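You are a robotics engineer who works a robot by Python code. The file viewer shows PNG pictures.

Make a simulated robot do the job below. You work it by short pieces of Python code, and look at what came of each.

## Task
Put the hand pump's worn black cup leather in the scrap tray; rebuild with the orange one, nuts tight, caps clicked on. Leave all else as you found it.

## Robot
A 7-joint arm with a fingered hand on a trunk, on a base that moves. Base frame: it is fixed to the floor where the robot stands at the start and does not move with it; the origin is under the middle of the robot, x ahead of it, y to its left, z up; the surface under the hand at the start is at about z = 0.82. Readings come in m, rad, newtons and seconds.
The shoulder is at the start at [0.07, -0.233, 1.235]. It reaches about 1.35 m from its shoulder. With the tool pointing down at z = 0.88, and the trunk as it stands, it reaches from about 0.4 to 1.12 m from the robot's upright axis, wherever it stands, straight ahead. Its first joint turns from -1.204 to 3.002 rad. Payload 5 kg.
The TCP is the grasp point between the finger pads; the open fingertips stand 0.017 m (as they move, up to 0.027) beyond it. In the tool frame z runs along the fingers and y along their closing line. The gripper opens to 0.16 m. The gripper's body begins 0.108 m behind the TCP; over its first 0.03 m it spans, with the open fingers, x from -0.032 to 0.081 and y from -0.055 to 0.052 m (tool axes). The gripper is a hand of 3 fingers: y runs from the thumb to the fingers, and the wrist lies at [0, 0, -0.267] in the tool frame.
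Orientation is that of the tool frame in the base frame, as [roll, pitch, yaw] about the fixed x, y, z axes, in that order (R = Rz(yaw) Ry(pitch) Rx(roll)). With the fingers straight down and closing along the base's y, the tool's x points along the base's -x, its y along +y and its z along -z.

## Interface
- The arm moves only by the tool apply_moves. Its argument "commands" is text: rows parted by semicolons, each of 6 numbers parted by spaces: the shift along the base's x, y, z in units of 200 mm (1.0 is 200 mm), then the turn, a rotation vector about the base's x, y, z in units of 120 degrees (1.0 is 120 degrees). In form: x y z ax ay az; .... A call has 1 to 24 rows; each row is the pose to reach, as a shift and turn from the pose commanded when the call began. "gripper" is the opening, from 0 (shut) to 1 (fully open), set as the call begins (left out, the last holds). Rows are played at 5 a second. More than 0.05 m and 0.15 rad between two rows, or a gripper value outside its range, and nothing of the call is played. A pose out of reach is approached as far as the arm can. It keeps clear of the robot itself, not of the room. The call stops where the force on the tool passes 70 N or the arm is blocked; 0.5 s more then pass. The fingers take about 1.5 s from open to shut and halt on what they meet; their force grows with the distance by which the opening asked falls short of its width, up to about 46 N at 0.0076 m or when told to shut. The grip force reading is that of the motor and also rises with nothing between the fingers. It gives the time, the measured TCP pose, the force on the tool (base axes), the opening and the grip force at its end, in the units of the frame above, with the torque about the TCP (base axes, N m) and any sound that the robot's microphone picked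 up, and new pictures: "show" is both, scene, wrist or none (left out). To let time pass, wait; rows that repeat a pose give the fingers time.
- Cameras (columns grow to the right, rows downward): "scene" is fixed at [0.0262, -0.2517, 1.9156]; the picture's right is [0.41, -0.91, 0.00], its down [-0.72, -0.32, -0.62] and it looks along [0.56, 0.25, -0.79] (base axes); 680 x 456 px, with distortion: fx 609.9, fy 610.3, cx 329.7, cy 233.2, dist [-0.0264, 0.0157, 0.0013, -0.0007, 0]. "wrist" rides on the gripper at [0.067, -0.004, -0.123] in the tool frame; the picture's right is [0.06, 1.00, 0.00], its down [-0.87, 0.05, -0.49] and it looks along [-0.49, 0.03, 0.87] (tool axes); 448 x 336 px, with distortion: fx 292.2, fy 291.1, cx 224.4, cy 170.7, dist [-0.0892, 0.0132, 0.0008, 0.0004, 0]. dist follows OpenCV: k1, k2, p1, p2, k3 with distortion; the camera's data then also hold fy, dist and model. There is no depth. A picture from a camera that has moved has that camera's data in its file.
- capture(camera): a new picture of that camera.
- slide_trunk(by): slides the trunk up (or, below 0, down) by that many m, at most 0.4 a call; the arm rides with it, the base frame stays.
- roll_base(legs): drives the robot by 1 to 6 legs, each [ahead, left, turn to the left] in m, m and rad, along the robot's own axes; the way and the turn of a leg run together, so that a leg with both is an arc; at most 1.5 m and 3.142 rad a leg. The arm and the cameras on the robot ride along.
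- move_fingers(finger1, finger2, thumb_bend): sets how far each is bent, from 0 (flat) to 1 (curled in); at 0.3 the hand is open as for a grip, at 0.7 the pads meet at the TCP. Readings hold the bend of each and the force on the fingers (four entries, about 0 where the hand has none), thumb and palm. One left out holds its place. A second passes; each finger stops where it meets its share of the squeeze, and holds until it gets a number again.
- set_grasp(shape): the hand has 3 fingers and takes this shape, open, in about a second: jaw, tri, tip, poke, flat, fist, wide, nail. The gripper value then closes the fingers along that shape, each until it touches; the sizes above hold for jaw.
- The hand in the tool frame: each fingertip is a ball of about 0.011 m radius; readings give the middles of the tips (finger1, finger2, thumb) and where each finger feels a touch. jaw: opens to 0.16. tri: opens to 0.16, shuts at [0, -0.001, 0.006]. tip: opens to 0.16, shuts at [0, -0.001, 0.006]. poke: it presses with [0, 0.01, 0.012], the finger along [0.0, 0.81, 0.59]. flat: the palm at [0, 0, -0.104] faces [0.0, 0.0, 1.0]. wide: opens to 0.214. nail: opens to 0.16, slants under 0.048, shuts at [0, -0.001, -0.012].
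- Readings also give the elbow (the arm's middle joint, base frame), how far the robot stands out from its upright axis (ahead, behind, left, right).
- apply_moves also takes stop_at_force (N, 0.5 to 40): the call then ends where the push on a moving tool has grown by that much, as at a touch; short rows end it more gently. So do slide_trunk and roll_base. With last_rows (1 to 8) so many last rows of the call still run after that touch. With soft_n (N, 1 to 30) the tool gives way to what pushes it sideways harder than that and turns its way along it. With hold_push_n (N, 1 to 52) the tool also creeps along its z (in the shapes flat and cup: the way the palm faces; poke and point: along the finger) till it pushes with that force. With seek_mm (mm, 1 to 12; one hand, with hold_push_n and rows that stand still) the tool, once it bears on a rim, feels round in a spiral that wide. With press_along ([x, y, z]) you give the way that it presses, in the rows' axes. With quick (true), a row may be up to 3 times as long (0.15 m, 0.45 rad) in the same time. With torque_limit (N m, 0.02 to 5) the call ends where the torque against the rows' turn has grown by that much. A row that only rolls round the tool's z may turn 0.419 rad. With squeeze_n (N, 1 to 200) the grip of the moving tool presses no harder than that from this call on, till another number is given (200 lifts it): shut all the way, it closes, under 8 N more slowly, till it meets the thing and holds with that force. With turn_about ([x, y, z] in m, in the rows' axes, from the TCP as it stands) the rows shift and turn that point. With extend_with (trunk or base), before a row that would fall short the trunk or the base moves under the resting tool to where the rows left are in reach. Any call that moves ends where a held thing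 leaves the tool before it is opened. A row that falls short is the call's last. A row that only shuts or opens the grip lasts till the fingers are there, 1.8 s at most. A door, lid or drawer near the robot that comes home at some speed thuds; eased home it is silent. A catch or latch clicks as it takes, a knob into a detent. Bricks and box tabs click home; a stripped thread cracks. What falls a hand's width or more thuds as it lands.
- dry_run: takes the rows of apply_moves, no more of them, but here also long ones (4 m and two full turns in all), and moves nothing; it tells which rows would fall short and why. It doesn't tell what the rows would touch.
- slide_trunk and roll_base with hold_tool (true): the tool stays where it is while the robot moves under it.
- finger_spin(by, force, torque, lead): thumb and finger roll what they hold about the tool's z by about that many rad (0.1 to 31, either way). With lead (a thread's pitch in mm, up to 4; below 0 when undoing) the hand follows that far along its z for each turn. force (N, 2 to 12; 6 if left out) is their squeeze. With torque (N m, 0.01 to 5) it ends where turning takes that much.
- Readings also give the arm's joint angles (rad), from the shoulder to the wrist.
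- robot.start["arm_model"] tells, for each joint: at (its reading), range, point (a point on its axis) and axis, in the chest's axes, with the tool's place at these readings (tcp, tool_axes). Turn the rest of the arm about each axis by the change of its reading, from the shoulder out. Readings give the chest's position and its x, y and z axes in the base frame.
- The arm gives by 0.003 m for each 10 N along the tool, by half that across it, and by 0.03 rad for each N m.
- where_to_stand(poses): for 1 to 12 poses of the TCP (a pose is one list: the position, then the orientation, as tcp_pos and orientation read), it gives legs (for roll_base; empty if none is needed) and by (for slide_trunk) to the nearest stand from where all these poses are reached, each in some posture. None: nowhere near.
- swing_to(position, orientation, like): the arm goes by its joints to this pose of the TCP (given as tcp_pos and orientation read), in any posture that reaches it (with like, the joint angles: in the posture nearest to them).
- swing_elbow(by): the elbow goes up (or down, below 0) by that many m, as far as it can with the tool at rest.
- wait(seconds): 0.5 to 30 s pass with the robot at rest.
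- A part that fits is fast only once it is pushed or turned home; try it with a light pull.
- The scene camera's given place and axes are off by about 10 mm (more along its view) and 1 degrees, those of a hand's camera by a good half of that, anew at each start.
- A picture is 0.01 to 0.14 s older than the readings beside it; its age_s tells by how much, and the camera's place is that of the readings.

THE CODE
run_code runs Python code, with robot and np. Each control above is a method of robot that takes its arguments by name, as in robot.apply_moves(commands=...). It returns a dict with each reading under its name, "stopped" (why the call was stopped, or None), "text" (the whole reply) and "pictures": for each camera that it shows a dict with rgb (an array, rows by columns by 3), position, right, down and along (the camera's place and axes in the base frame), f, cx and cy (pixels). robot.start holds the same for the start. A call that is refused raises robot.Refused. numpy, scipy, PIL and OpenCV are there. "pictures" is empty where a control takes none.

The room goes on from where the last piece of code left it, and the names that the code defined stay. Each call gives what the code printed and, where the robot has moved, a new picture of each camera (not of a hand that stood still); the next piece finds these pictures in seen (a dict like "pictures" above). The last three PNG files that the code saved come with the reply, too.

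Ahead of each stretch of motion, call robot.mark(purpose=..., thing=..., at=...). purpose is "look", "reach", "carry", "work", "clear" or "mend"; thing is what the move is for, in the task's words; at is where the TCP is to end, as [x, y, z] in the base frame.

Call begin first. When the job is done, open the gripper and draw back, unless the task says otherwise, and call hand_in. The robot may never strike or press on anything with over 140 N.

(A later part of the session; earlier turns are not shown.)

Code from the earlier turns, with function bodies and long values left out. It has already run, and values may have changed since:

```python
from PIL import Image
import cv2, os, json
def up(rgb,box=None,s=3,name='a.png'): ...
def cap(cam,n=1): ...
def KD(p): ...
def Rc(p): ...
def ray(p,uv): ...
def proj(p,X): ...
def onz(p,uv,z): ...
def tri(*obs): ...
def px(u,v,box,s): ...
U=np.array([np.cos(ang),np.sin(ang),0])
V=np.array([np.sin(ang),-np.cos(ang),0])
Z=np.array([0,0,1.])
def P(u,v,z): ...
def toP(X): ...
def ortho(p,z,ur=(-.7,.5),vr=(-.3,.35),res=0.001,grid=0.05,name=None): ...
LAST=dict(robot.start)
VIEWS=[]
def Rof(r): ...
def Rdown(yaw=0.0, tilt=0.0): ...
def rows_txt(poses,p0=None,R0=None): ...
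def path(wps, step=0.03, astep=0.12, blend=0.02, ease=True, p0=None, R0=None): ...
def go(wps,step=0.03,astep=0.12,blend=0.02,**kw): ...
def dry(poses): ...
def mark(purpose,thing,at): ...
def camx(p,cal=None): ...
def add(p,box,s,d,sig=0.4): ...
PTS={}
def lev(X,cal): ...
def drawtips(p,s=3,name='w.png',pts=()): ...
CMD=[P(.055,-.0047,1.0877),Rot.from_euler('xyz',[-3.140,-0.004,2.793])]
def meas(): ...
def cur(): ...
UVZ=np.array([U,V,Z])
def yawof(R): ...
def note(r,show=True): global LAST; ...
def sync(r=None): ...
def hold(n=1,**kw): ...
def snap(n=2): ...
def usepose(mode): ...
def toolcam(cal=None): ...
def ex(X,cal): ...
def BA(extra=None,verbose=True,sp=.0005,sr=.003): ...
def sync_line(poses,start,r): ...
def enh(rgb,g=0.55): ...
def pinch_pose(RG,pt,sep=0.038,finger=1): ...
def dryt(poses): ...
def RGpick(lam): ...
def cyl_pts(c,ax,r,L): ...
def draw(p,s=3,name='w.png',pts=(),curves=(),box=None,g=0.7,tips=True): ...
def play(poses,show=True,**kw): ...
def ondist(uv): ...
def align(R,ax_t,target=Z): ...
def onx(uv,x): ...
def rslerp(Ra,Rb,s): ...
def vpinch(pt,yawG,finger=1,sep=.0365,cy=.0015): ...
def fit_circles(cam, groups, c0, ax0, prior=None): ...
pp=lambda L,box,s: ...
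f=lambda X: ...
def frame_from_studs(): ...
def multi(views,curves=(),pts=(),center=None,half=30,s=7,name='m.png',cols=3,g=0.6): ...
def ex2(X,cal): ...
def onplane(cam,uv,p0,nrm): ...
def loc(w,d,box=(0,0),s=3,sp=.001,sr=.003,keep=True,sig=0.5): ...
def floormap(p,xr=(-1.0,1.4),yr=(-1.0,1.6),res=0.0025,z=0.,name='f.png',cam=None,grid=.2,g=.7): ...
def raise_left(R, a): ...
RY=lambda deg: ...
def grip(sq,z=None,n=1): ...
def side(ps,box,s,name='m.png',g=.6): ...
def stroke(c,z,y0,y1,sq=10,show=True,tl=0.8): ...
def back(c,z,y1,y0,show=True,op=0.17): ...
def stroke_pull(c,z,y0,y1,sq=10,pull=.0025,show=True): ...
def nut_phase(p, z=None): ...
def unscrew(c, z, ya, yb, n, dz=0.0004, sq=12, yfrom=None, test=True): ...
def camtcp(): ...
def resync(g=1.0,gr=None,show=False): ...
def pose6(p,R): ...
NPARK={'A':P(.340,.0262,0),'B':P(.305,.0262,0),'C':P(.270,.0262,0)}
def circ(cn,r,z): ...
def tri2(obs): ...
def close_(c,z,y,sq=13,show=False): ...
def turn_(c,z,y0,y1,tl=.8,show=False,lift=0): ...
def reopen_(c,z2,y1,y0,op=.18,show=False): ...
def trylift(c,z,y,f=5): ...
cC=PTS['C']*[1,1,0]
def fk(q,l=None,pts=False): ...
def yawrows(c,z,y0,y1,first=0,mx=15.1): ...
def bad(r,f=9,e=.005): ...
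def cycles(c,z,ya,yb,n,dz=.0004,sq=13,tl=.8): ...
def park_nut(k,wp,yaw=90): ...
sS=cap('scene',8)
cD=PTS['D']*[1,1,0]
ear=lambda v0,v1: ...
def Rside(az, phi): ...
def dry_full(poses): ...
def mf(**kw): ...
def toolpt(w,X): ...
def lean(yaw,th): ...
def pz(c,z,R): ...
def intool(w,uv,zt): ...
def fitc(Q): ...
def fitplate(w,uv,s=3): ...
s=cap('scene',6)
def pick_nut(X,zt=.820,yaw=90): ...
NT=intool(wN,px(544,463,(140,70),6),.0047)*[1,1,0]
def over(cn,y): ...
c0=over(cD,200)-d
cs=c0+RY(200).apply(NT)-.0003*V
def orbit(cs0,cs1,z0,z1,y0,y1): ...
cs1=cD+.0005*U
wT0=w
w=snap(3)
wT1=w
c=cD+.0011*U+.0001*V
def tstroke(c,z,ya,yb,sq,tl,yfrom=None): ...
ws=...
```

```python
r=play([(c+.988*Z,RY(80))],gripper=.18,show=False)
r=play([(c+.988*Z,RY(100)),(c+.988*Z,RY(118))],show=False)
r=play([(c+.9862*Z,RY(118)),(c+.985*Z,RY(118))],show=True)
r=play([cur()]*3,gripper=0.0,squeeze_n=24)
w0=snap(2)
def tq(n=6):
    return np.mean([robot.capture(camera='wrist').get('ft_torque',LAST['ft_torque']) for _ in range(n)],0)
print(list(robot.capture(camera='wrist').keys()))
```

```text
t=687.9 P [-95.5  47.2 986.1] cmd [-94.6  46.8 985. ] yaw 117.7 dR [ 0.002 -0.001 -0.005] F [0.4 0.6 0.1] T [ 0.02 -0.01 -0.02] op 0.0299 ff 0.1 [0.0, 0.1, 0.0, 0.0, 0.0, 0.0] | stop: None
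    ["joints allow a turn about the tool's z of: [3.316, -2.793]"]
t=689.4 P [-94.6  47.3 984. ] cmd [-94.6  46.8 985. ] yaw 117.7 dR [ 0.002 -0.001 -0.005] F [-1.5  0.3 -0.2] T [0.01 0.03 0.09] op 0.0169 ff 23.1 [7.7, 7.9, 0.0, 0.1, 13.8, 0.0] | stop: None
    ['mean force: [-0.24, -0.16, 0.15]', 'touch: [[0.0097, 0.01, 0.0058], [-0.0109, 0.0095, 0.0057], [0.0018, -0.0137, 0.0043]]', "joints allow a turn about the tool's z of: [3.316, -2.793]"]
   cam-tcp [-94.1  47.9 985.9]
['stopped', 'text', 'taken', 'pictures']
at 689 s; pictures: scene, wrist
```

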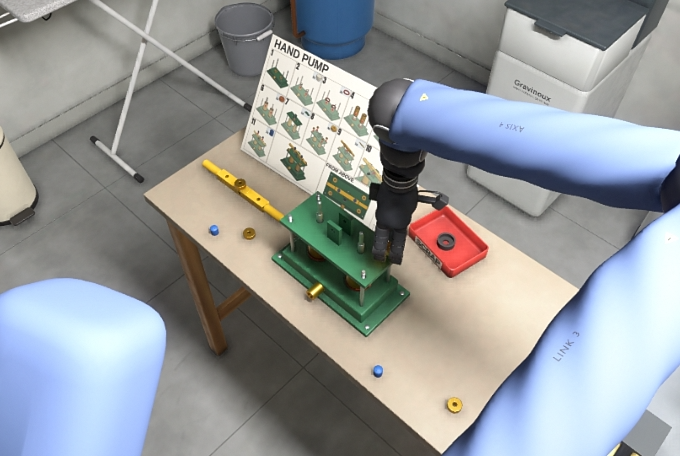

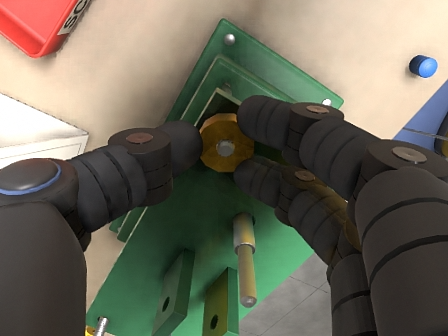

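```python
ws=[snap(2)]
y=118
for i in range(4):
    y-=5
    r=play([(c+.985*Z,RY(y))],show=False,torque_limit=.5)
    print(y,'yaw %.1f'%yawof(Rof(r)),'z',r['tcp_pos'][2],'T',r['ft_torque'],'F',r['force'],r['finger forces'],r['touch'],r['stopped'])
    ws.append(snap(2))
    if r['stopped'] or r['ft_torque'][2]>.35: break
multi(ws,center=cD+.981*Z,half=45,s=5,cols=3)
```

```text
cam-tcp [-94.1  47.9 985.9]
113 yaw 113.3 z 0.9838 T [0.0, -0.04, 0.03] F [1.8, -0.1, -0.1] [10.7, 10.6, 0.0, 0.1, 20.2, 0.0] [[0.0093, 0.01, 0.0057], [-0.0113, 0.0088, 0.0062], [0.0029, -0.0135, 0.0047]] None
   cam-tcp [-94.   47.7 986.4]
108 yaw 108.1 z 0.9839 T [0.02, -0.05, 0.03] F [1.6, 2.5, -0.6] [9.8, 11.8, 0.1, 0.0, 20.2, 0.1] [[0.0089, 0.0104, 0.0051], [-0.0116, 0.0088, 0.0059], [0.0026, -0.013, 0.0047]] None
   cam-tcp [-94.3  47.7 985.3]
103 yaw 103.0 z 0.9838 T [-0.03, 0.01, 0.09] F [0.2, -2.3, -1.1] [11.9, 10.9, 0.0, 0.1, 19.5, 0.0] [[0.0091, 0.0096, 0.006], [-0.0114, 0.0088, 0.0062], [0.0007, -0.0133, 0.0052]] None
   cam-tcp [-94.7  46.8 985.7]
98 yaw 98.4 z 0.9837 T [-0.04, -0.03, 0.05] F [1.9, -0.8, 0.0] [11.1, 11.0, 0.1, 0.1, 20.4, 0.1] [[0.0091, 0.0105, 0.0053], [-0.0111, 0.0095, 0.0061], [0.0011, -0.013, 0.0051]] None
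   cam-tcp [-94.8  47.8 985.6]
(183, 101) (183, 101) (182, 101) (182, 101) (182, 101)
at 692 s; pictures: scene, wrist, m.png
```

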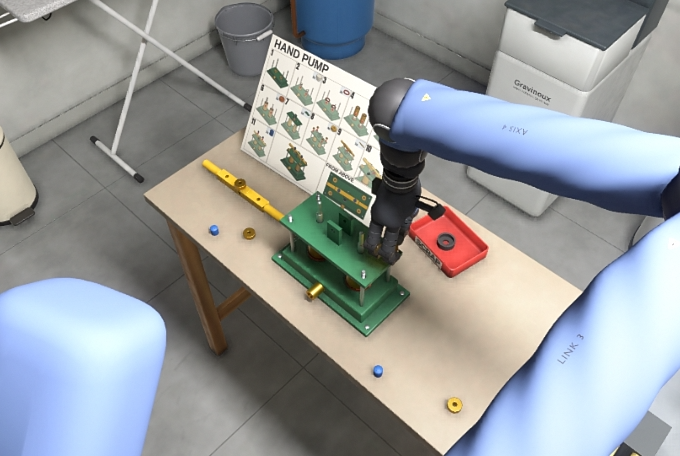

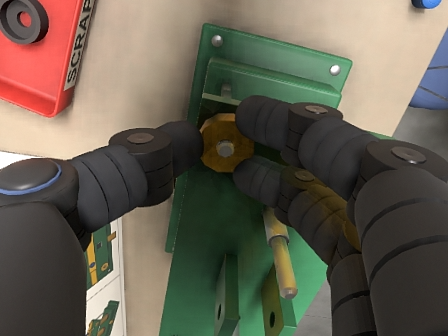

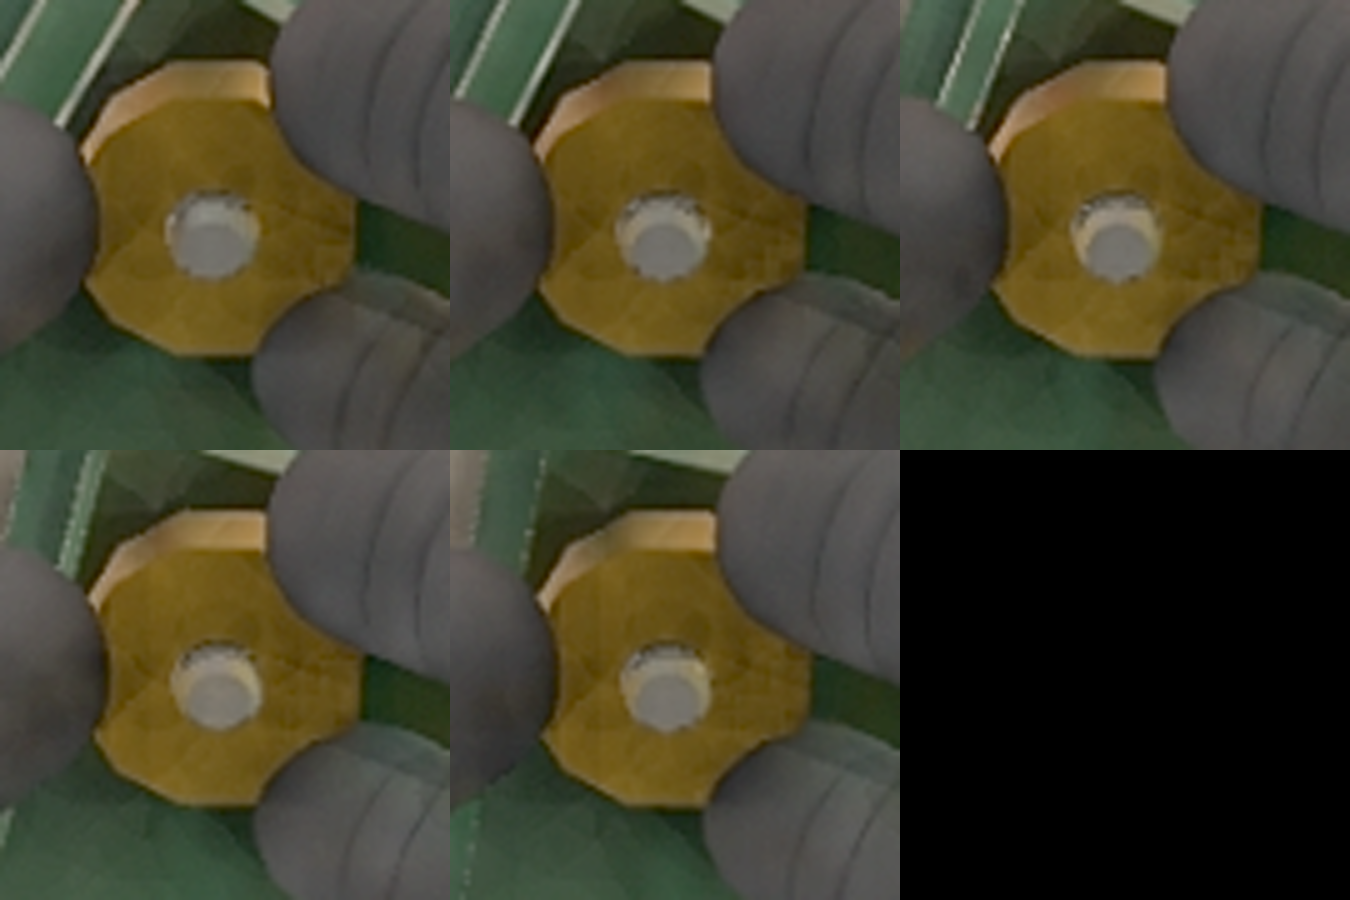

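```python
r=play(yawrows(c,.985,98,80,mx=9.5),torque_limit=.25)
wa=snap(2)
if not r['stopped']:
    r,ws=tstroke(c,.9853,200,80,22,.25)
    multi([wa]+list(ws),center=cD+.981*Z,half=45,s=5,cols=3)
```

```text
t=692.5 P [-95.   47.  983.8] cmd [-94.6  46.8 985. ] yaw 80.2 dR [-0.001 -0.005  0.003] F [-1.5  0.2 -0.5] T [-0.02 -0.07  0.08] op 0.0173 ff 24.3 [12.3, 11.2, 0.0, 0.1, 19.6, 0.1] | stop: None
    ['touch: [[0.009, 0.0103, 0.0065], [-0.011, 0.0081, 0.0052], [0.0007, -0.0124, 0.0056]]', "joints allow a turn about the tool's z of: [2.618, -3.491]"]
   cam-tcp [-95.8  47.2 985. ]
   cam-tcp [-93.   47.1 984.8]
z 985.3 yaw 79.5 F [-4.1  2.  -0.3] Tz 0.07 op 0.0173 [9.4, 8.8, 0.0, 0.0, 18.2, 0.1] [12.2, 8.4, 0.1, 0.1, 19.0, 0.0] [[0.0102, 0.0078, 0.0069], [-0.0087, 0.0109, 0.0069], [-0.0008, -0.0123, 0.0066]] t 699.9 None []
   cam-tcp [-94.8  47.4 986.3]
(181, 101) (184, 104) (183, 102)
at 700 s; pictures: scene, wrist, m.png
```

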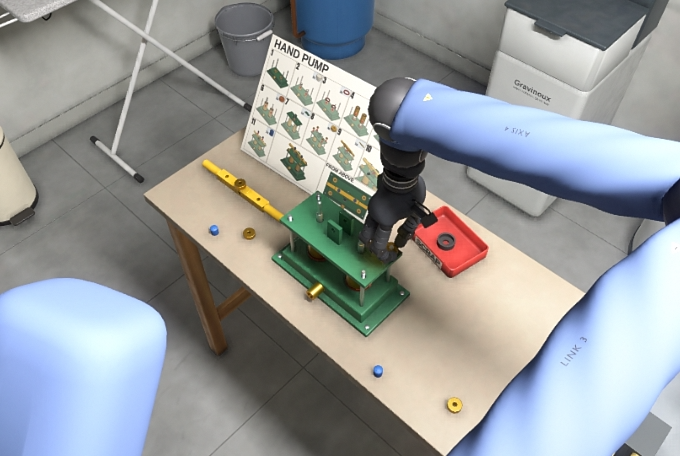

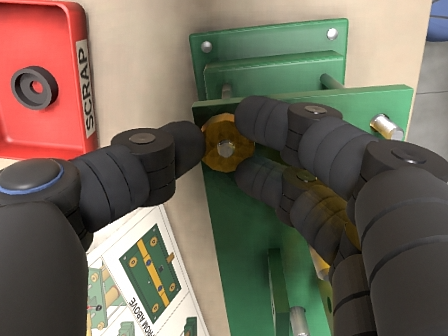

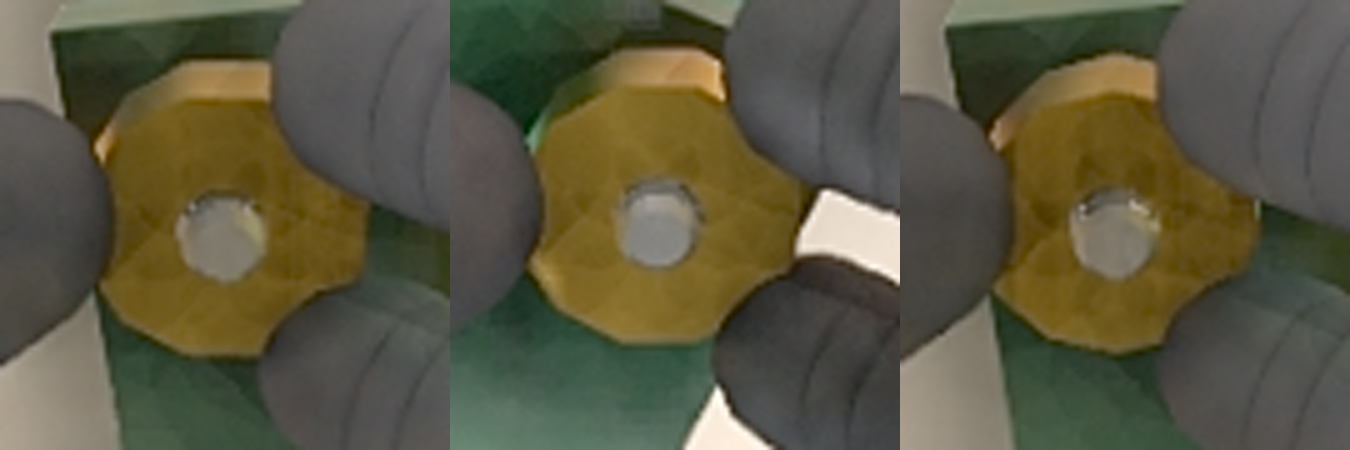

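```python
idx=[i for i,v in enumerate(VIEWS) if np.linalg.norm((v['cmd'][0]-cD)[:2])<.004 and v['cmd'][0][2]<.995 and abs(yawof(v['cmd'][1])-80)<1]
print([(i,round(VIEWS[i]['cmd'][0][2]*1000,1)) for i in idx])
tl=[]
for i in (idx[0],idx[1],idx[-1]):
    v=VIEWS[i]; draw(v,9,'_t.png',[],[],(192,112,262,178),g=.6,tips=False); tl.append(np.array(Image.open('_t.png')))
os.remove('_t.png'); Image.fromarray(np.hstack(tl)).save('m.png')
a=VIEWS[idx[1]]['rgb']; b=VIEWS[idx[-1]]['rgb']
up(np.hstack([enh(a,.7),enh(b,.7)]),None,2,'a.png')
```

```text
[(47, np.float64(987.0)), (49, np.float64(986.2)), (50, np.float64(986.2)), (112, np.float64(986.5)), (113, np.float64(986.2)), (115, np.float64(986.2)), (117, np.float64(986.2)), (119, np.float64(986.2)), (126, np.float64(985.0)), (128, np.float64(985.3))]
at 700 s; pictures: m.png, a.png
```

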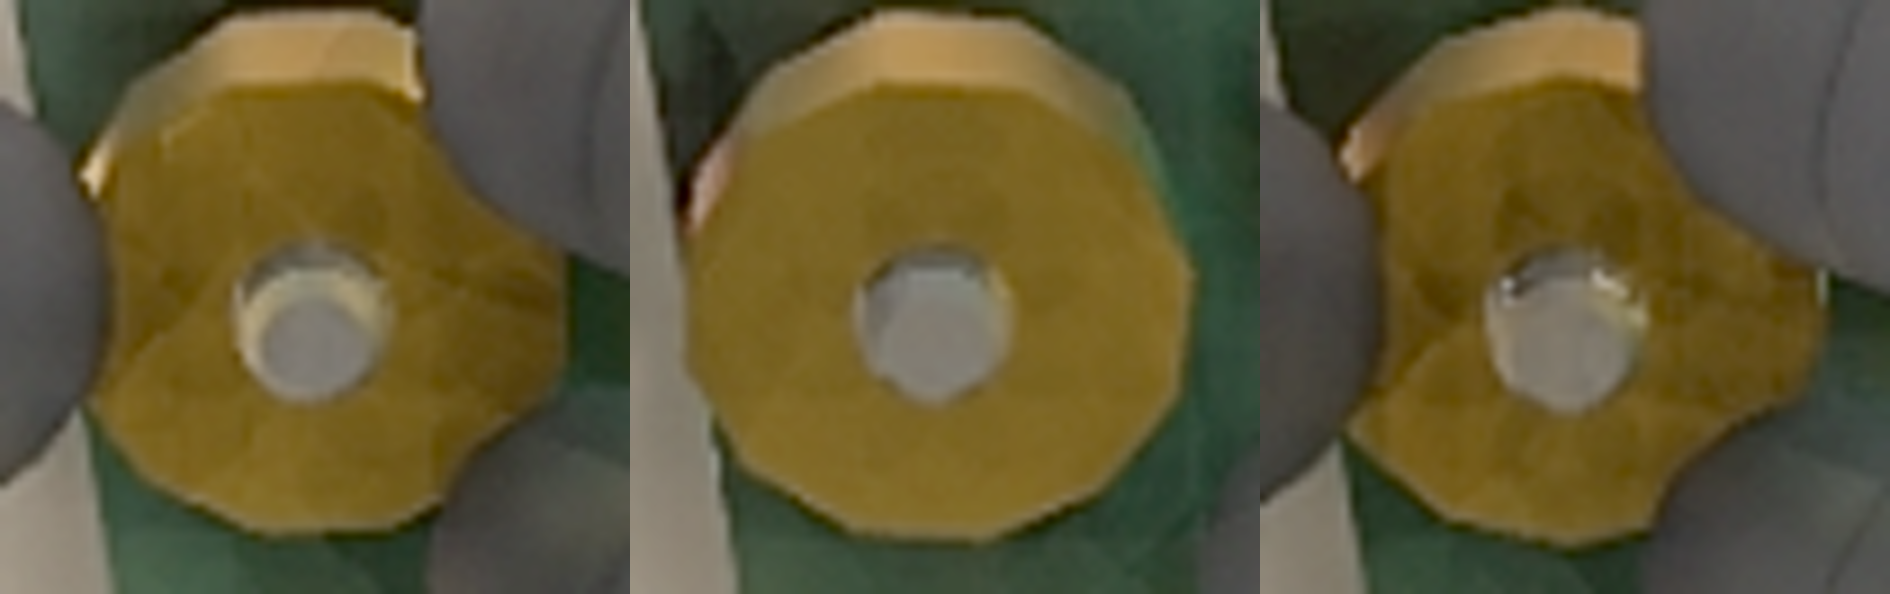

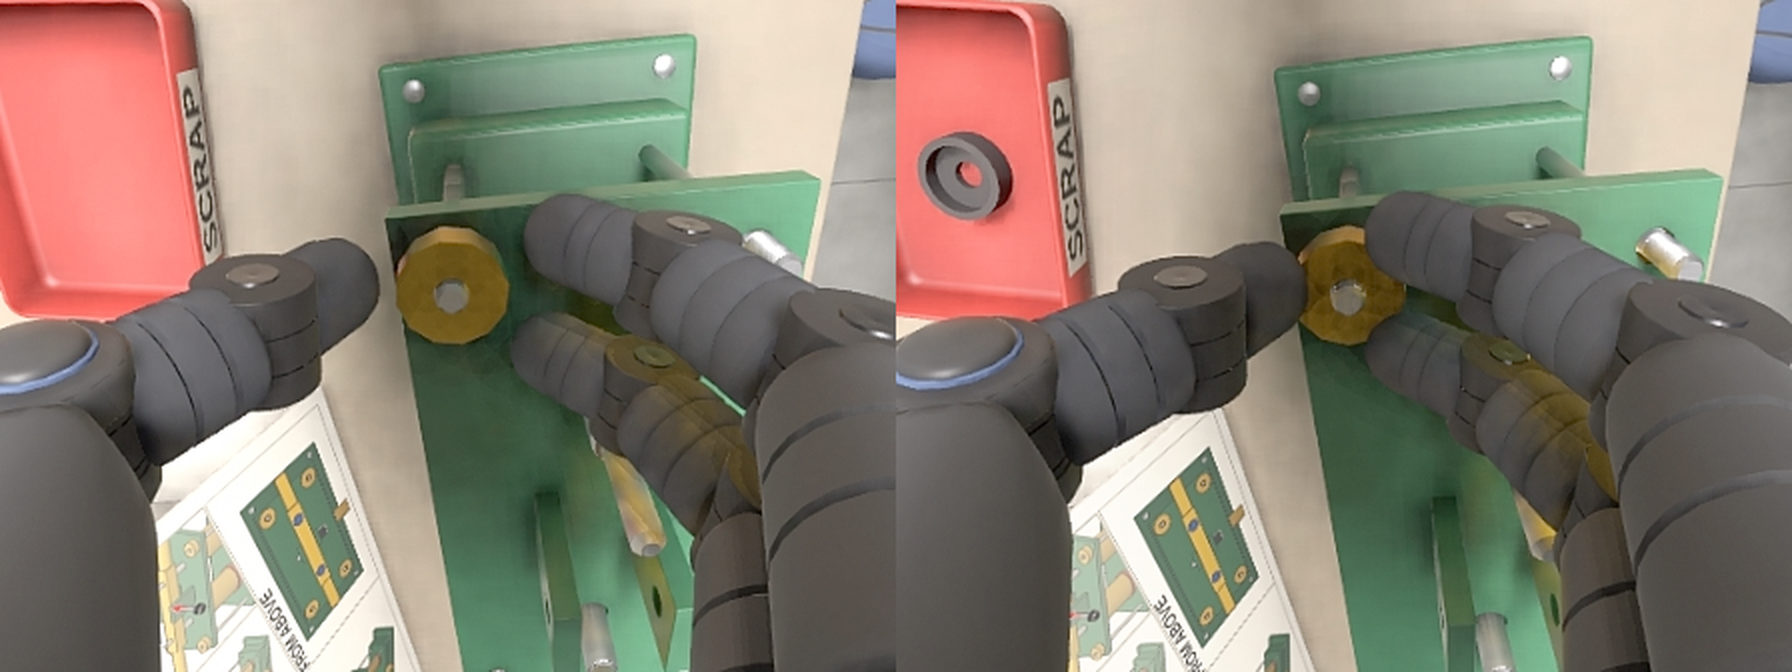

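```python
sPl=s
s2=cap('scene',12)
def edgepos(img,X0,X1,n=14,half=3.0):
    c_=camx(img); g=img['rgb'].astype(np.float32); g=g[...,1]-g[...,0]
    a,b=proj(c_,X0),proj(c_,X1); d=(b-a)/np.linalg.norm(b-a); nrm=np.array([-d[1],d[0]])
    ts=np.linspace(-half,half,61); prof=[]
    for k in np.linspace(0,1,n):
        p=a+(b-a)*k; q=(p[None]+ts[:,None]*nrm).astype(np.float32)
        prof.append(cv2.remap(g,q[:,0][None],q[:,1][None],cv2.INTER_CUBIC)[0])
    pr=np.mean(prof,0); dp=np.abs(np.gradient(pr)); dp=np.clip(dp-dp.max()*.3,0,None)
    zpix=(proj(c_,(X0+X1)/2+.001*Z)-proj(c_,(X0+X1)/2))@nrm
    return (dp@ts)/dp.sum(),zpix
E={'left edge near A':(P(.118,-.044,.967),P(.118,-.005,.967)),'left edge near B':(P(.118,.02,.967),P(.118,.05,.967)),'right edge near C':(P(-.112,-.044,.958),P(-.112,-.02,.958)),'front edge near A':(P(.11,-.0485,.958),P(.075,-.0485,.958))}
for k,(a,b) in E.items():
    p0,zp=edgepos(sPl,a,b); p1,_=edgepos(s2,a,b); p2,_=edgepos(sS,a,b)
    print(k,'px/mm %.2f'%zp,'start %.2f placed %.2f now %.2f'%(p2,p0,p1),'dz mm %.2f'%((p1-p0)/zp))
a=enh(sPl['rgb'],.8)[185:300,270:410]; b=enh(s2['rgb'],.8)[185:300,270:410]
up(np.hstack([a,b]),None,6,'s.png')
```

```text
left edge near A px/mm -0.27 start -1.23 placed -0.59 now -1.74 dz mm 4.29
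left edge near B px/mm -0.26 start -1.09 placed -0.50 now -1.25 dz mm 2.84
right edge near C px/mm -0.20 start -0.41 placed -0.40 now -0.73 dz mm 1.67
front edge near A px/mm -0.23 start -1.72 placed -1.62 now -2.07 dz mm 1.99
at 700 s; pictures: s.png
```

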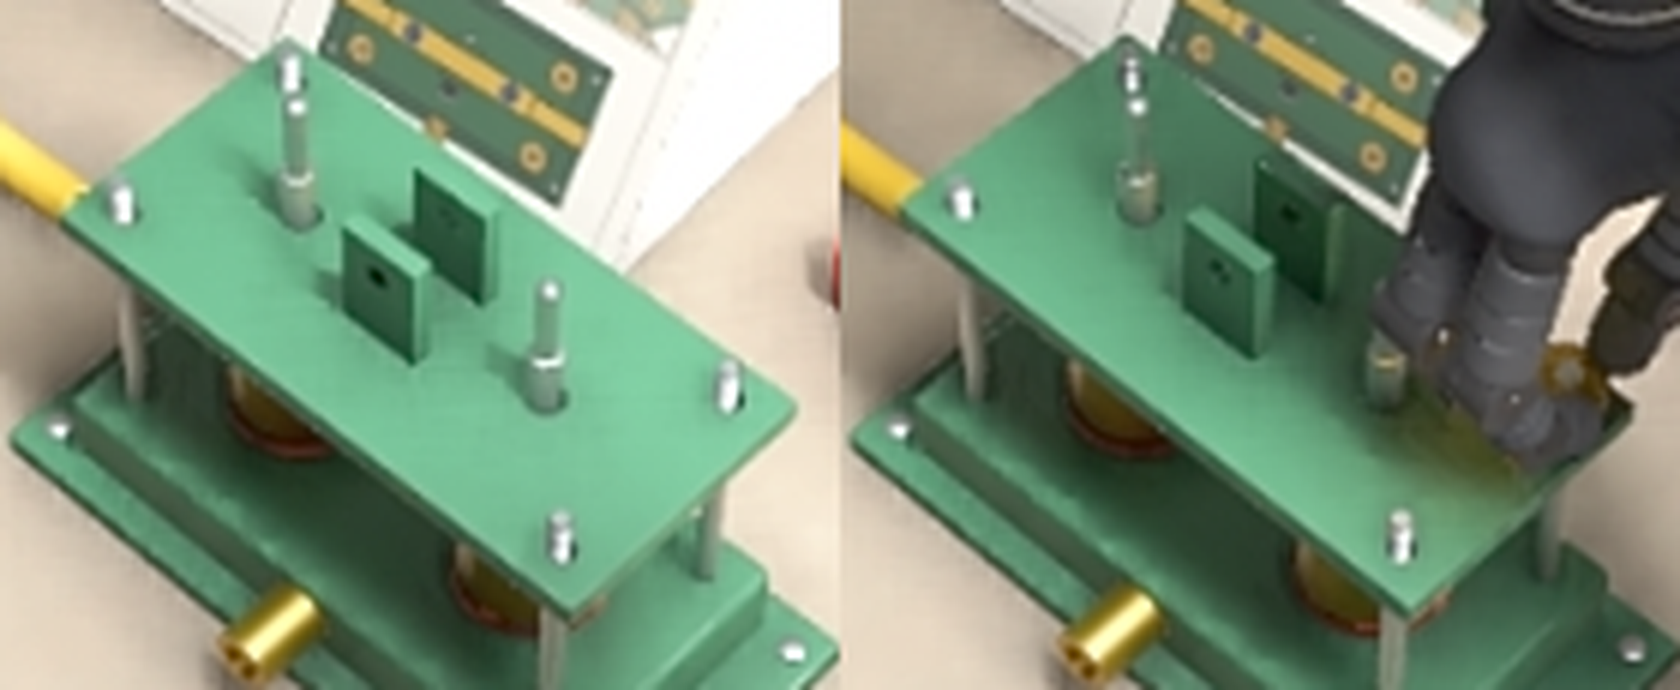

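```python
mark('mend','nut',cD+.986*Z)
r=turn_(c,.9853,80,200,tl=.5,show=True)
def tilt_report(img):
    out=[]
    for k,(a,b) in E.items():
        p1,zp=edgepos(img,a,b); p2,_=edgepos(sS,a,b); p0,_=edgepos(sPl,a,b); out.append('%s: %.2f px vs start, %.2f vs placed'%(k,p1-p2,p1-p0))
    print('\n'.join(out))
E['ear top']=(P(.016,-.0056,1.015),P(-.010,-.0056,1.015))
s3=cap('scene',12); tilt_report(s2); print(); tilt_report(s3)
a=enh(sPl['rgb'],.8)[185:300,270:410]; b=enh(s3['rgb'],.8)[185:300,270:410]
up(np.hstack([a,b]),None,6,'s.png')
```

```text
t=702.1 P [-95.   45.9 985.5] cmd [-94.6  46.8 985.3] yaw -160.0 dR [ 0.002  0.005 -0.001] F [4.7 3.1 0.5] T [ 0.04  0.08 -0.04] op 0.0172 ff 21.8 [11.9, 10.5, 0.0, 0.1, 19.2, 0.0] | stop: None
    ['touch: [[0.0108, 0.0078, 0.0073], [-0.0087, 0.0115, 0.007], [-0.0008, -0.0123, 0.0068]]', "joints allow a turn about the tool's z of: [4.712, -1.396]"]
left edge near A: -0.52 px vs start, -1.15 vs placed
left edge near B: -0.16 px vs start, -0.75 vs placed
right edge near C: -0.32 px vs start, -0.33 vs placed
front edge near A: -0.35 px vs start, -0.45 vs placed
ear top: -0.60 px vs start, -0.60 vs placed

left edge near A: 0.27 px vs start, -0.36 vs placed
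left edge near B: 0.51 px vs start, -0.08 vs placed
right edge near C: -0.17 px vs start, -0.18 vs placed
front edge near A: -0.16 px vs start, -0.26 vs placed
ear top: -0.34 px vs start, -0.34 vs placed
at 702 s; pictures: scene, wrist, s.png
```

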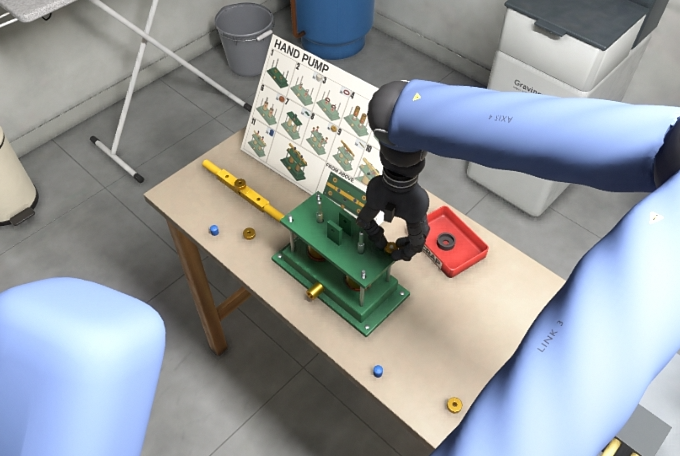

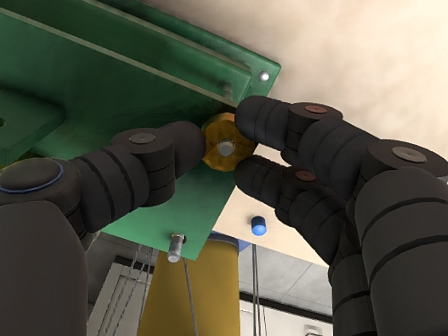

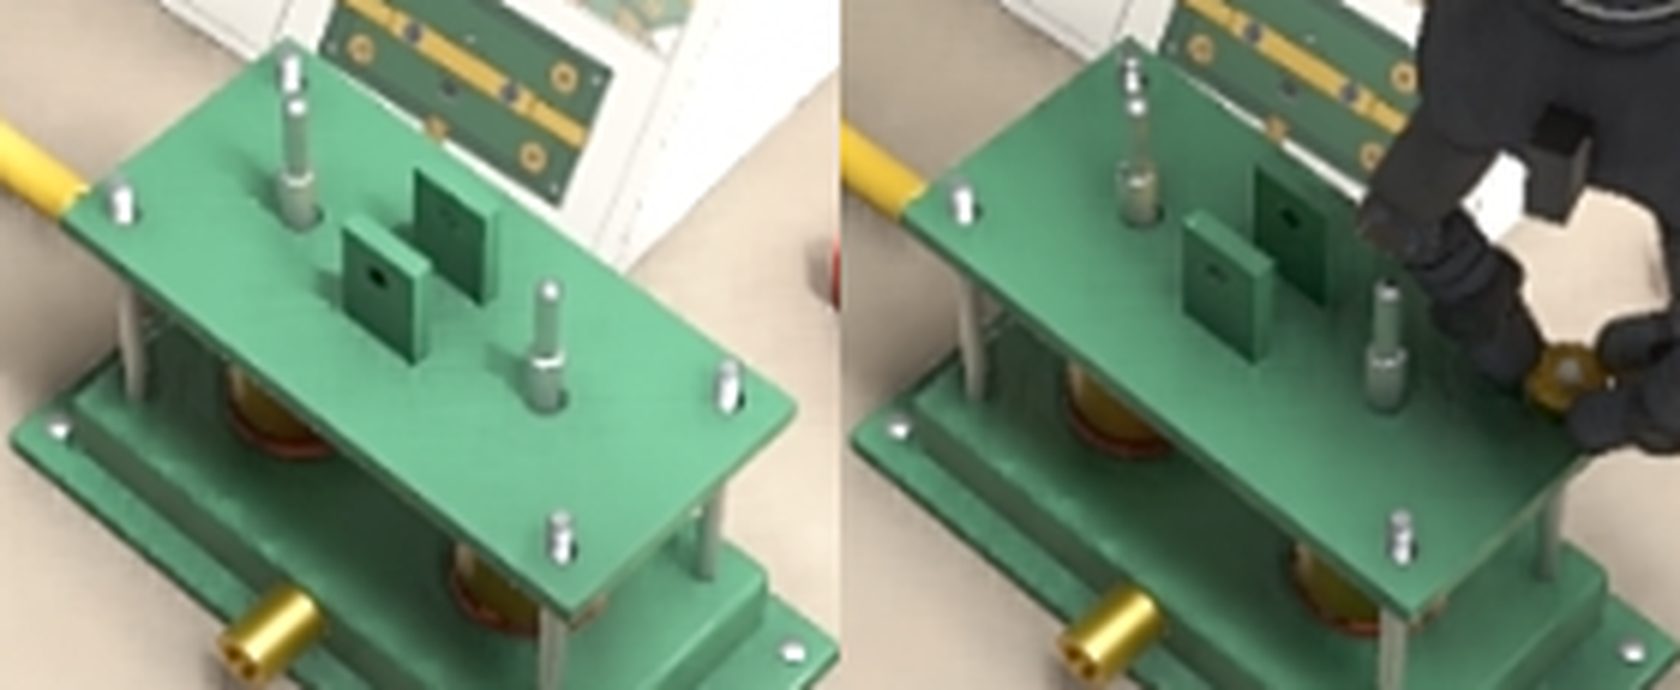

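```python
r=reopen_(c,.9858,200,90)
r=close_(c,.9858,90,13)
r=turn_(c,.9858,90,200,tl=.5,show=True)
s4=cap('scene',12); tilt_report(s4)
w=snap(2); multi([w],center=cD+.981*Z,half=45,s=6,cols=1)
a=enh(sPl['rgb'],.8)[185:300,270:410]; b=enh(s4['rgb'],.8)[185:300,270:410]
up(np.hstack([a,b]),None,6,'s.png')
```

```text
t=710.1 P [-94.1  45.6 987.6] cmd [-94.6  46.8 985.8] yaw -159.8 dR [-0.001  0.002  0.004] F [ 3.5 -2.6  0.6] T [ 0.02  0.11 -0.03] op 0.0163 ff 13.1 [5.3, 6.8, 0.1, 0.0, 13.7, 0.0] | stop: None
    ['touch: [[0.0091, 0.0099, 0.0067], [-0.0101, 0.0097, 0.0073], [0.0004, -0.0116, 0.0069]]', "joints allow a turn about the tool's z of: [4.712, -1.396]"]
left edge near A: 0.64 px vs start, 0.01 vs placed
left edge near B: 0.78 px vs start, 0.19 vs placed
right edge near C: -0.02 px vs start, -0.03 vs placed
front edge near A: 0.04 px vs start, -0.06 vs placed
ear top: -0.21 px vs start, -0.20 vs placed
   cam-tcp [-93.8  45.7 988.1]
(185, 98)
at 710 s; pictures: scene, wrist, m.png, s.png
```

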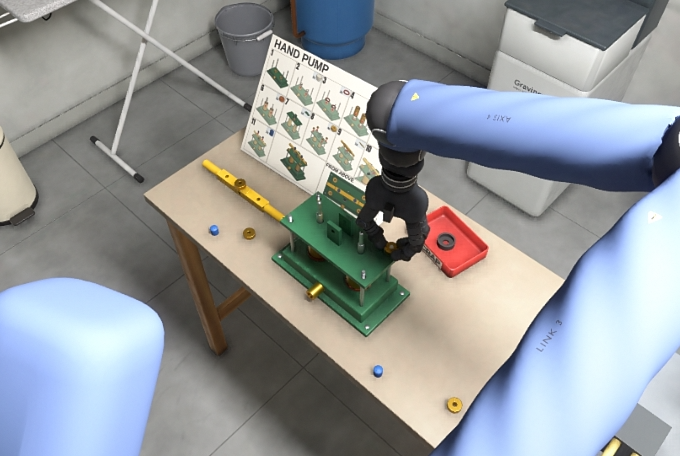

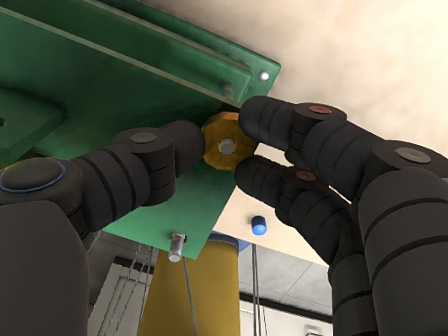

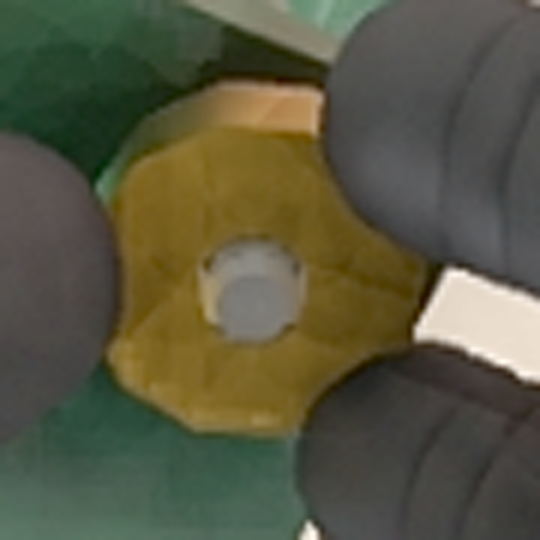

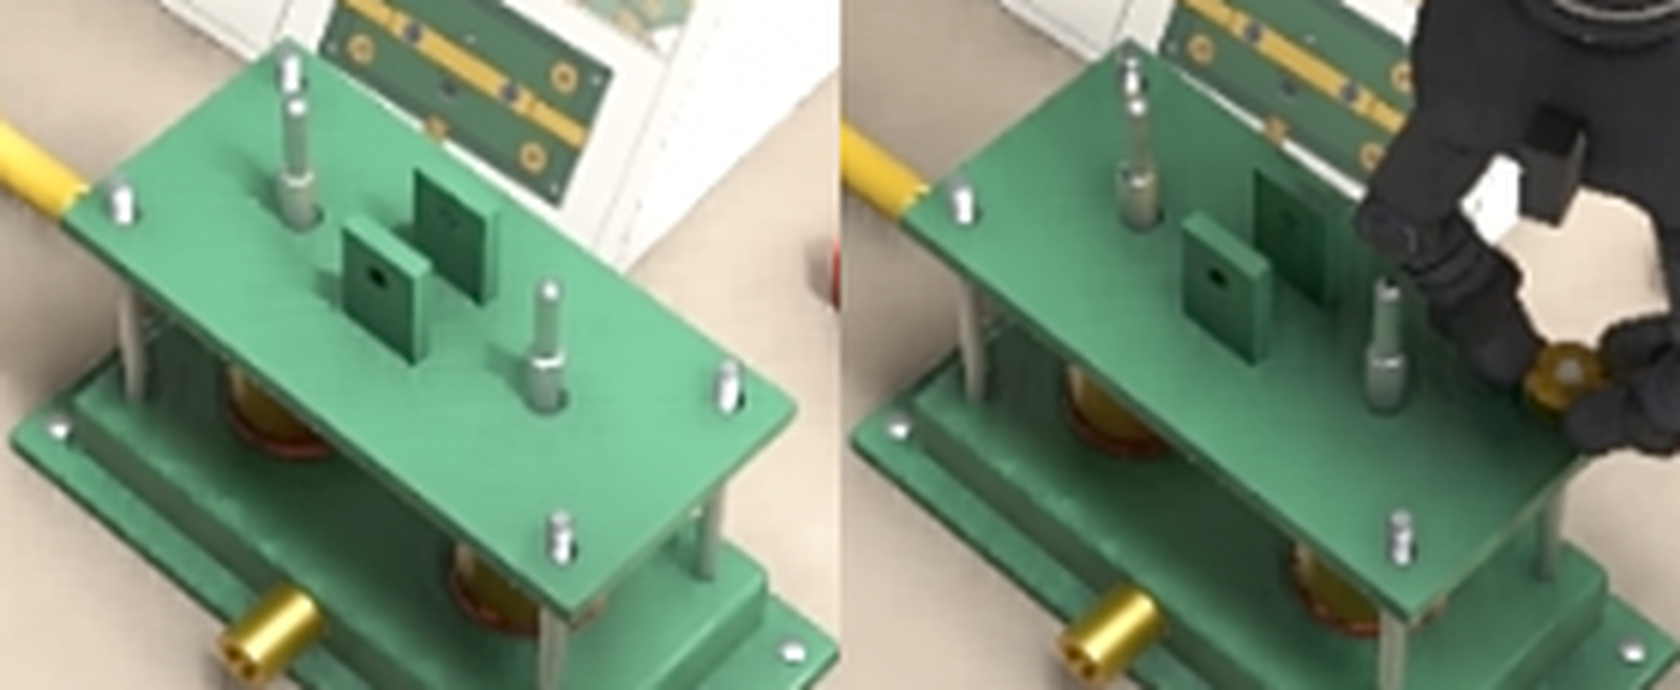

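```python
mark('clear','nut',c+1.04*Z)
r=play([cur()],gripper=.2,show=False)
X=NPARK['C']+.0006*U+.0012*V
wp=[(c+1.03*Z,RY(200)),(P(-.20,.01,1.04),RY(155)),(X+.95*Z+.012*U,RY(95)),(X+.864*Z,RY(90))]
ps=path(wp,step=.04,astep=.14,blend=.015)
print(len(ps),dryt(ps[:24]))
mark('reach','nut',X+.839*Z)
r=play(ps)
w=snap(); w['tcp'],w['R']=w['cmd']
draw(w,6,'w.png',[X+.834*Z],[circ(X,.014,.834)],(140,50,320,190))
```

```text
18 every row is in reach
t=716.3 P [-349.8  -58.1  865.5] cmd [-349.4  -58.8  864. ] yaw 90.3 dR [-0.001  0.002  0.005] F [-0.1 -0.3 -0.4] T [-0.02  0.01  0.01] op 0.0319 ff 0.1 [0.1, 0.0, 0.1, 0.0, 0.0, 0.1] | stop: None
    ["joints allow a turn about the tool's z of: [2.793, -3.142]"]
   cam-tcp [-349.5  -58.2  866.2]
at 716 s; pictures: scene, wrist, w.png
```

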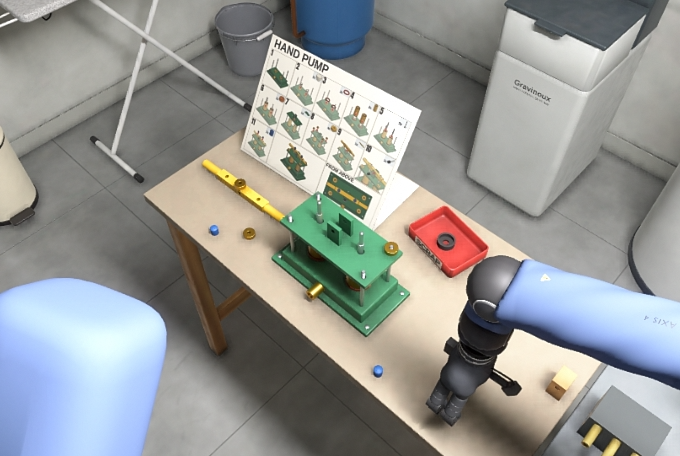

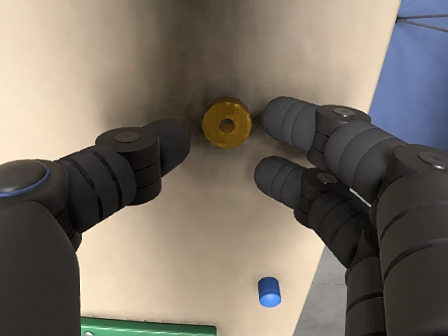

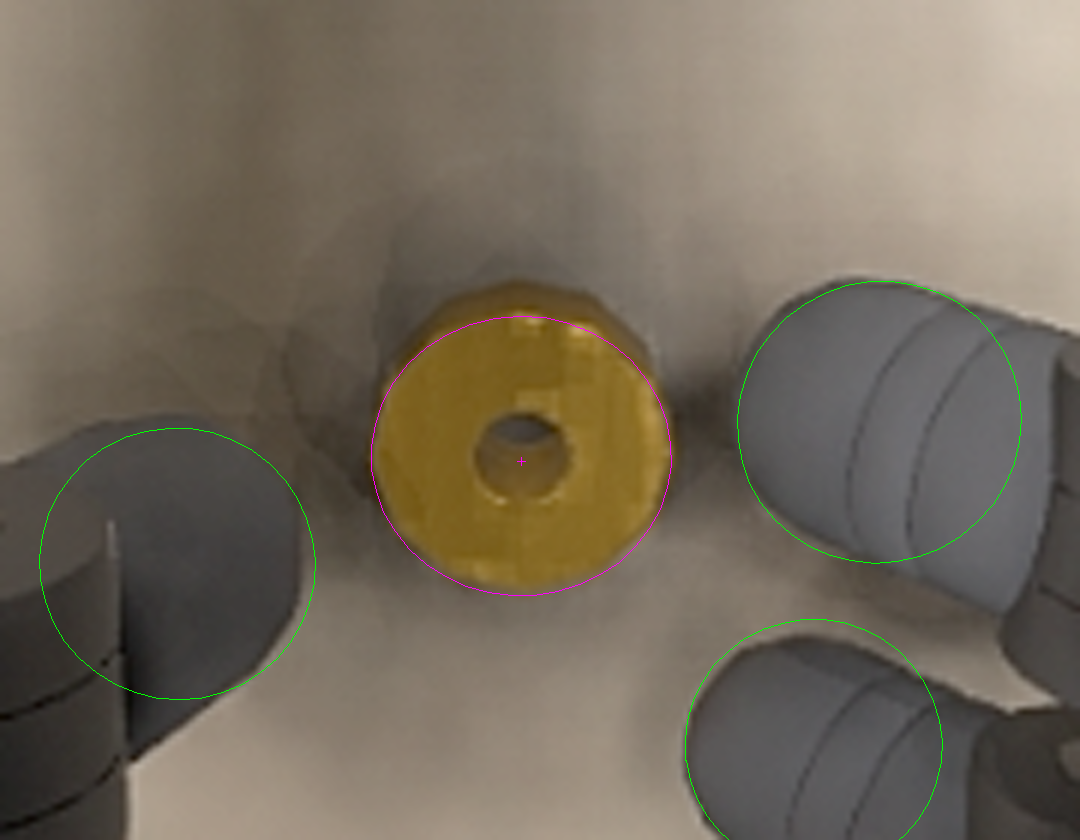

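```python
def pick_nut(X,zt=.820,yaw=90,dz=0):
    r=play([(X+(zt+z+dz)*Z,RY(yaw)) for z in (.036,.027,.0215,.0192)],show=True)
    e=r['tcp_pos'][2]-(zt+.0189)
    zc=CMD[0][2]
    if e>.001: zc-=e
    if r['force'][2]>1.5: zc+=.0008
    r=play([(X+zc*Z,RY(yaw))]*3,gripper=0.0,squeeze_n=10)
    r=play([(X+(zc+z)*Z,RY(yaw)) for z in (.004,.011,.018)])
    w=snap(); w['tcp'],w['R']=w['cmd']
    draw(w,6,'w.png',[toolpt(w,[0,0,.005])],[],(140,70,320,210))
    return w
wN=pick_nut(X,dz=-.001)
```

```text
t=717.3 P [-349.7  -59.1  837.9] cmd [-349.4  -58.8  838.2] yaw 90.3 dR [-0.001  0.002  0.005] F [ 0.  -0.5  2. ] T [ 0.06 -0.04  0.01] op 0.0319 ff 0.0 [2.0, 0.0, 0.0, 0.1, 0.0, 0.0] | stop: None
    ['touch: [[0.0157, 0.025, 0.0191], -, -]', "joints allow a turn about the tool's z of: [2.793, -3.142]"]
t=718.9 P [-349.9  -59.3  838.4] cmd [-349.4  -58.8  839. ] yaw 90.3 dR [-0.002  0.002  0.005] F [ 0.2 -0.3 -0.5] T [ 0.02 -0.02  0.01] op 0.0148 ff 7.6 [4.5, 3.0, 0.1, 0.1, 7.2, 0.0] | stop: None
    ['mean force: [-0.2, -0.2, 0.4]', 'touch: [[0.0079, 0.0119, 0.0061], [-0.0089, 0.011, 0.0062], [-0.0003, -0.0112, 0.005]]', "joints allow a turn about the tool's z of: [2.793, -3.142]"]
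t=719.8 P [-349.1  -59.7  857.4] cmd [-349.4  -58.8  857. ] yaw 90.4 dR [-0.001  0.004  0.006] F [ 0.3 -0.1 -0.1] T [ 0.    0.   -0.01] op 0.0149 ff 6.7 [4.4, 3.0, 0.1, 0.0, 7.3, 0.0] | stop: None
    ['touch: [[0.0095, 0.012, 0.0067], [-0.009, 0.0104, 0.0061], [-0.0003, -0.011, 0.0044]]', "joints allow a turn about the tool's z of: [2.793, -3.142]"]
   cam-tcp [-347.8  -58.8  859.1]
at 720 s; pictures: scene, wrist, w.png
```

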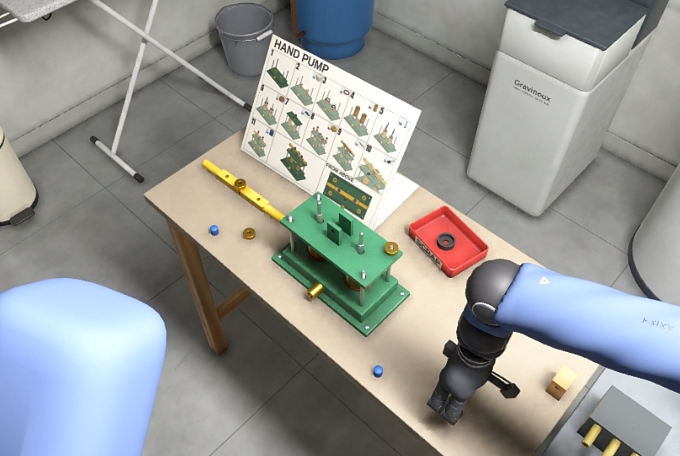

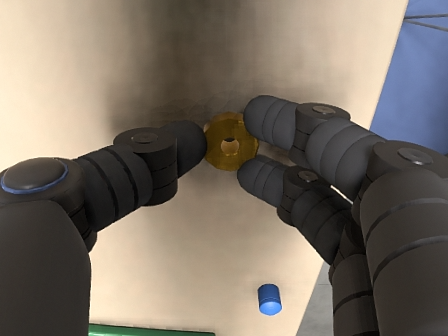

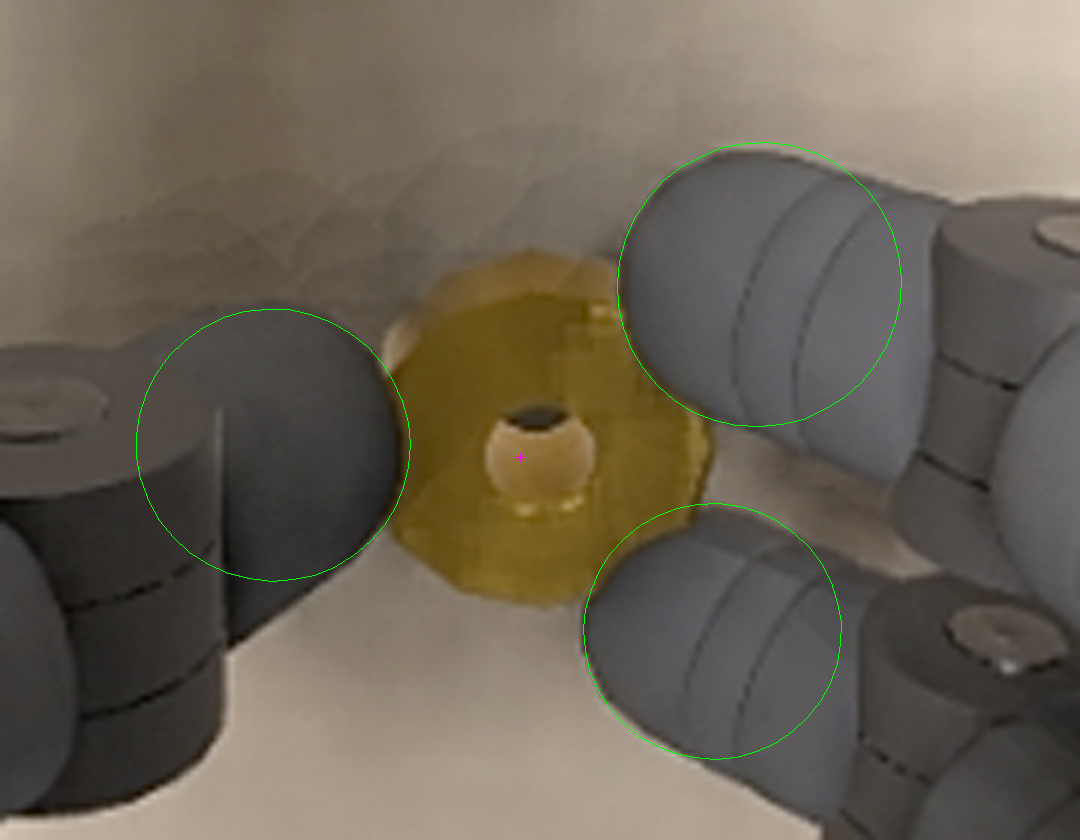

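```python
NT=intool(wN,px(540,457,(140,70),6),.0045)*[1,1,0]; print(NT*1000)
c0=over(cC,115)
wp=[(X+.95*Z,RY(95)),(P(-.19,-.045,1.035),RY(110)),(c0+1.035*Z-.012*U,RY(115)),(c0+1.008*Z,RY(115))]
ps=path(wp,step=.035,astep=.14,blend=.015)
print(len(ps),dryt(ps[:24]))
mark('carry','nut',cC+.988*Z)
r=play(ps)
w=snap(3); w['tcp'],w['R']=w['cmd']
draw(w,3,'w.png',[PTS[k] for k in ('A','B','C','D','sNR','sFR','sNL')],[circ(cC,.004,.9825)],tips=False)
```

```text
[0.3846 1.5966 0.    ]
13 every row is in reach
t=722.9 P [ -94.2  -32.7 1008.2] cmd [ -94.4  -32.3 1008. ] yaw 115.0 dR [ 0.002 -0.003 -0.   ] F [-1.  -0.2 -1.3] T [0.07 0.01 0.03] op 0.0152 ff 7.3 [4.6, 3.6, 0.0, 0.0, 7.5, 0.0] | stop: None
    ['touch: [[0.0094, 0.0121, 0.0071], [-0.0089, 0.0109, 0.0054], [-0.0007, -0.01, 0.0052]]', "joints allow a turn about the tool's z of: [2.967, -2.967]"]
   cam-tcp [ -93.7  -31.  1009.4]
at 723 s; pictures: scene, wrist, w.png
```

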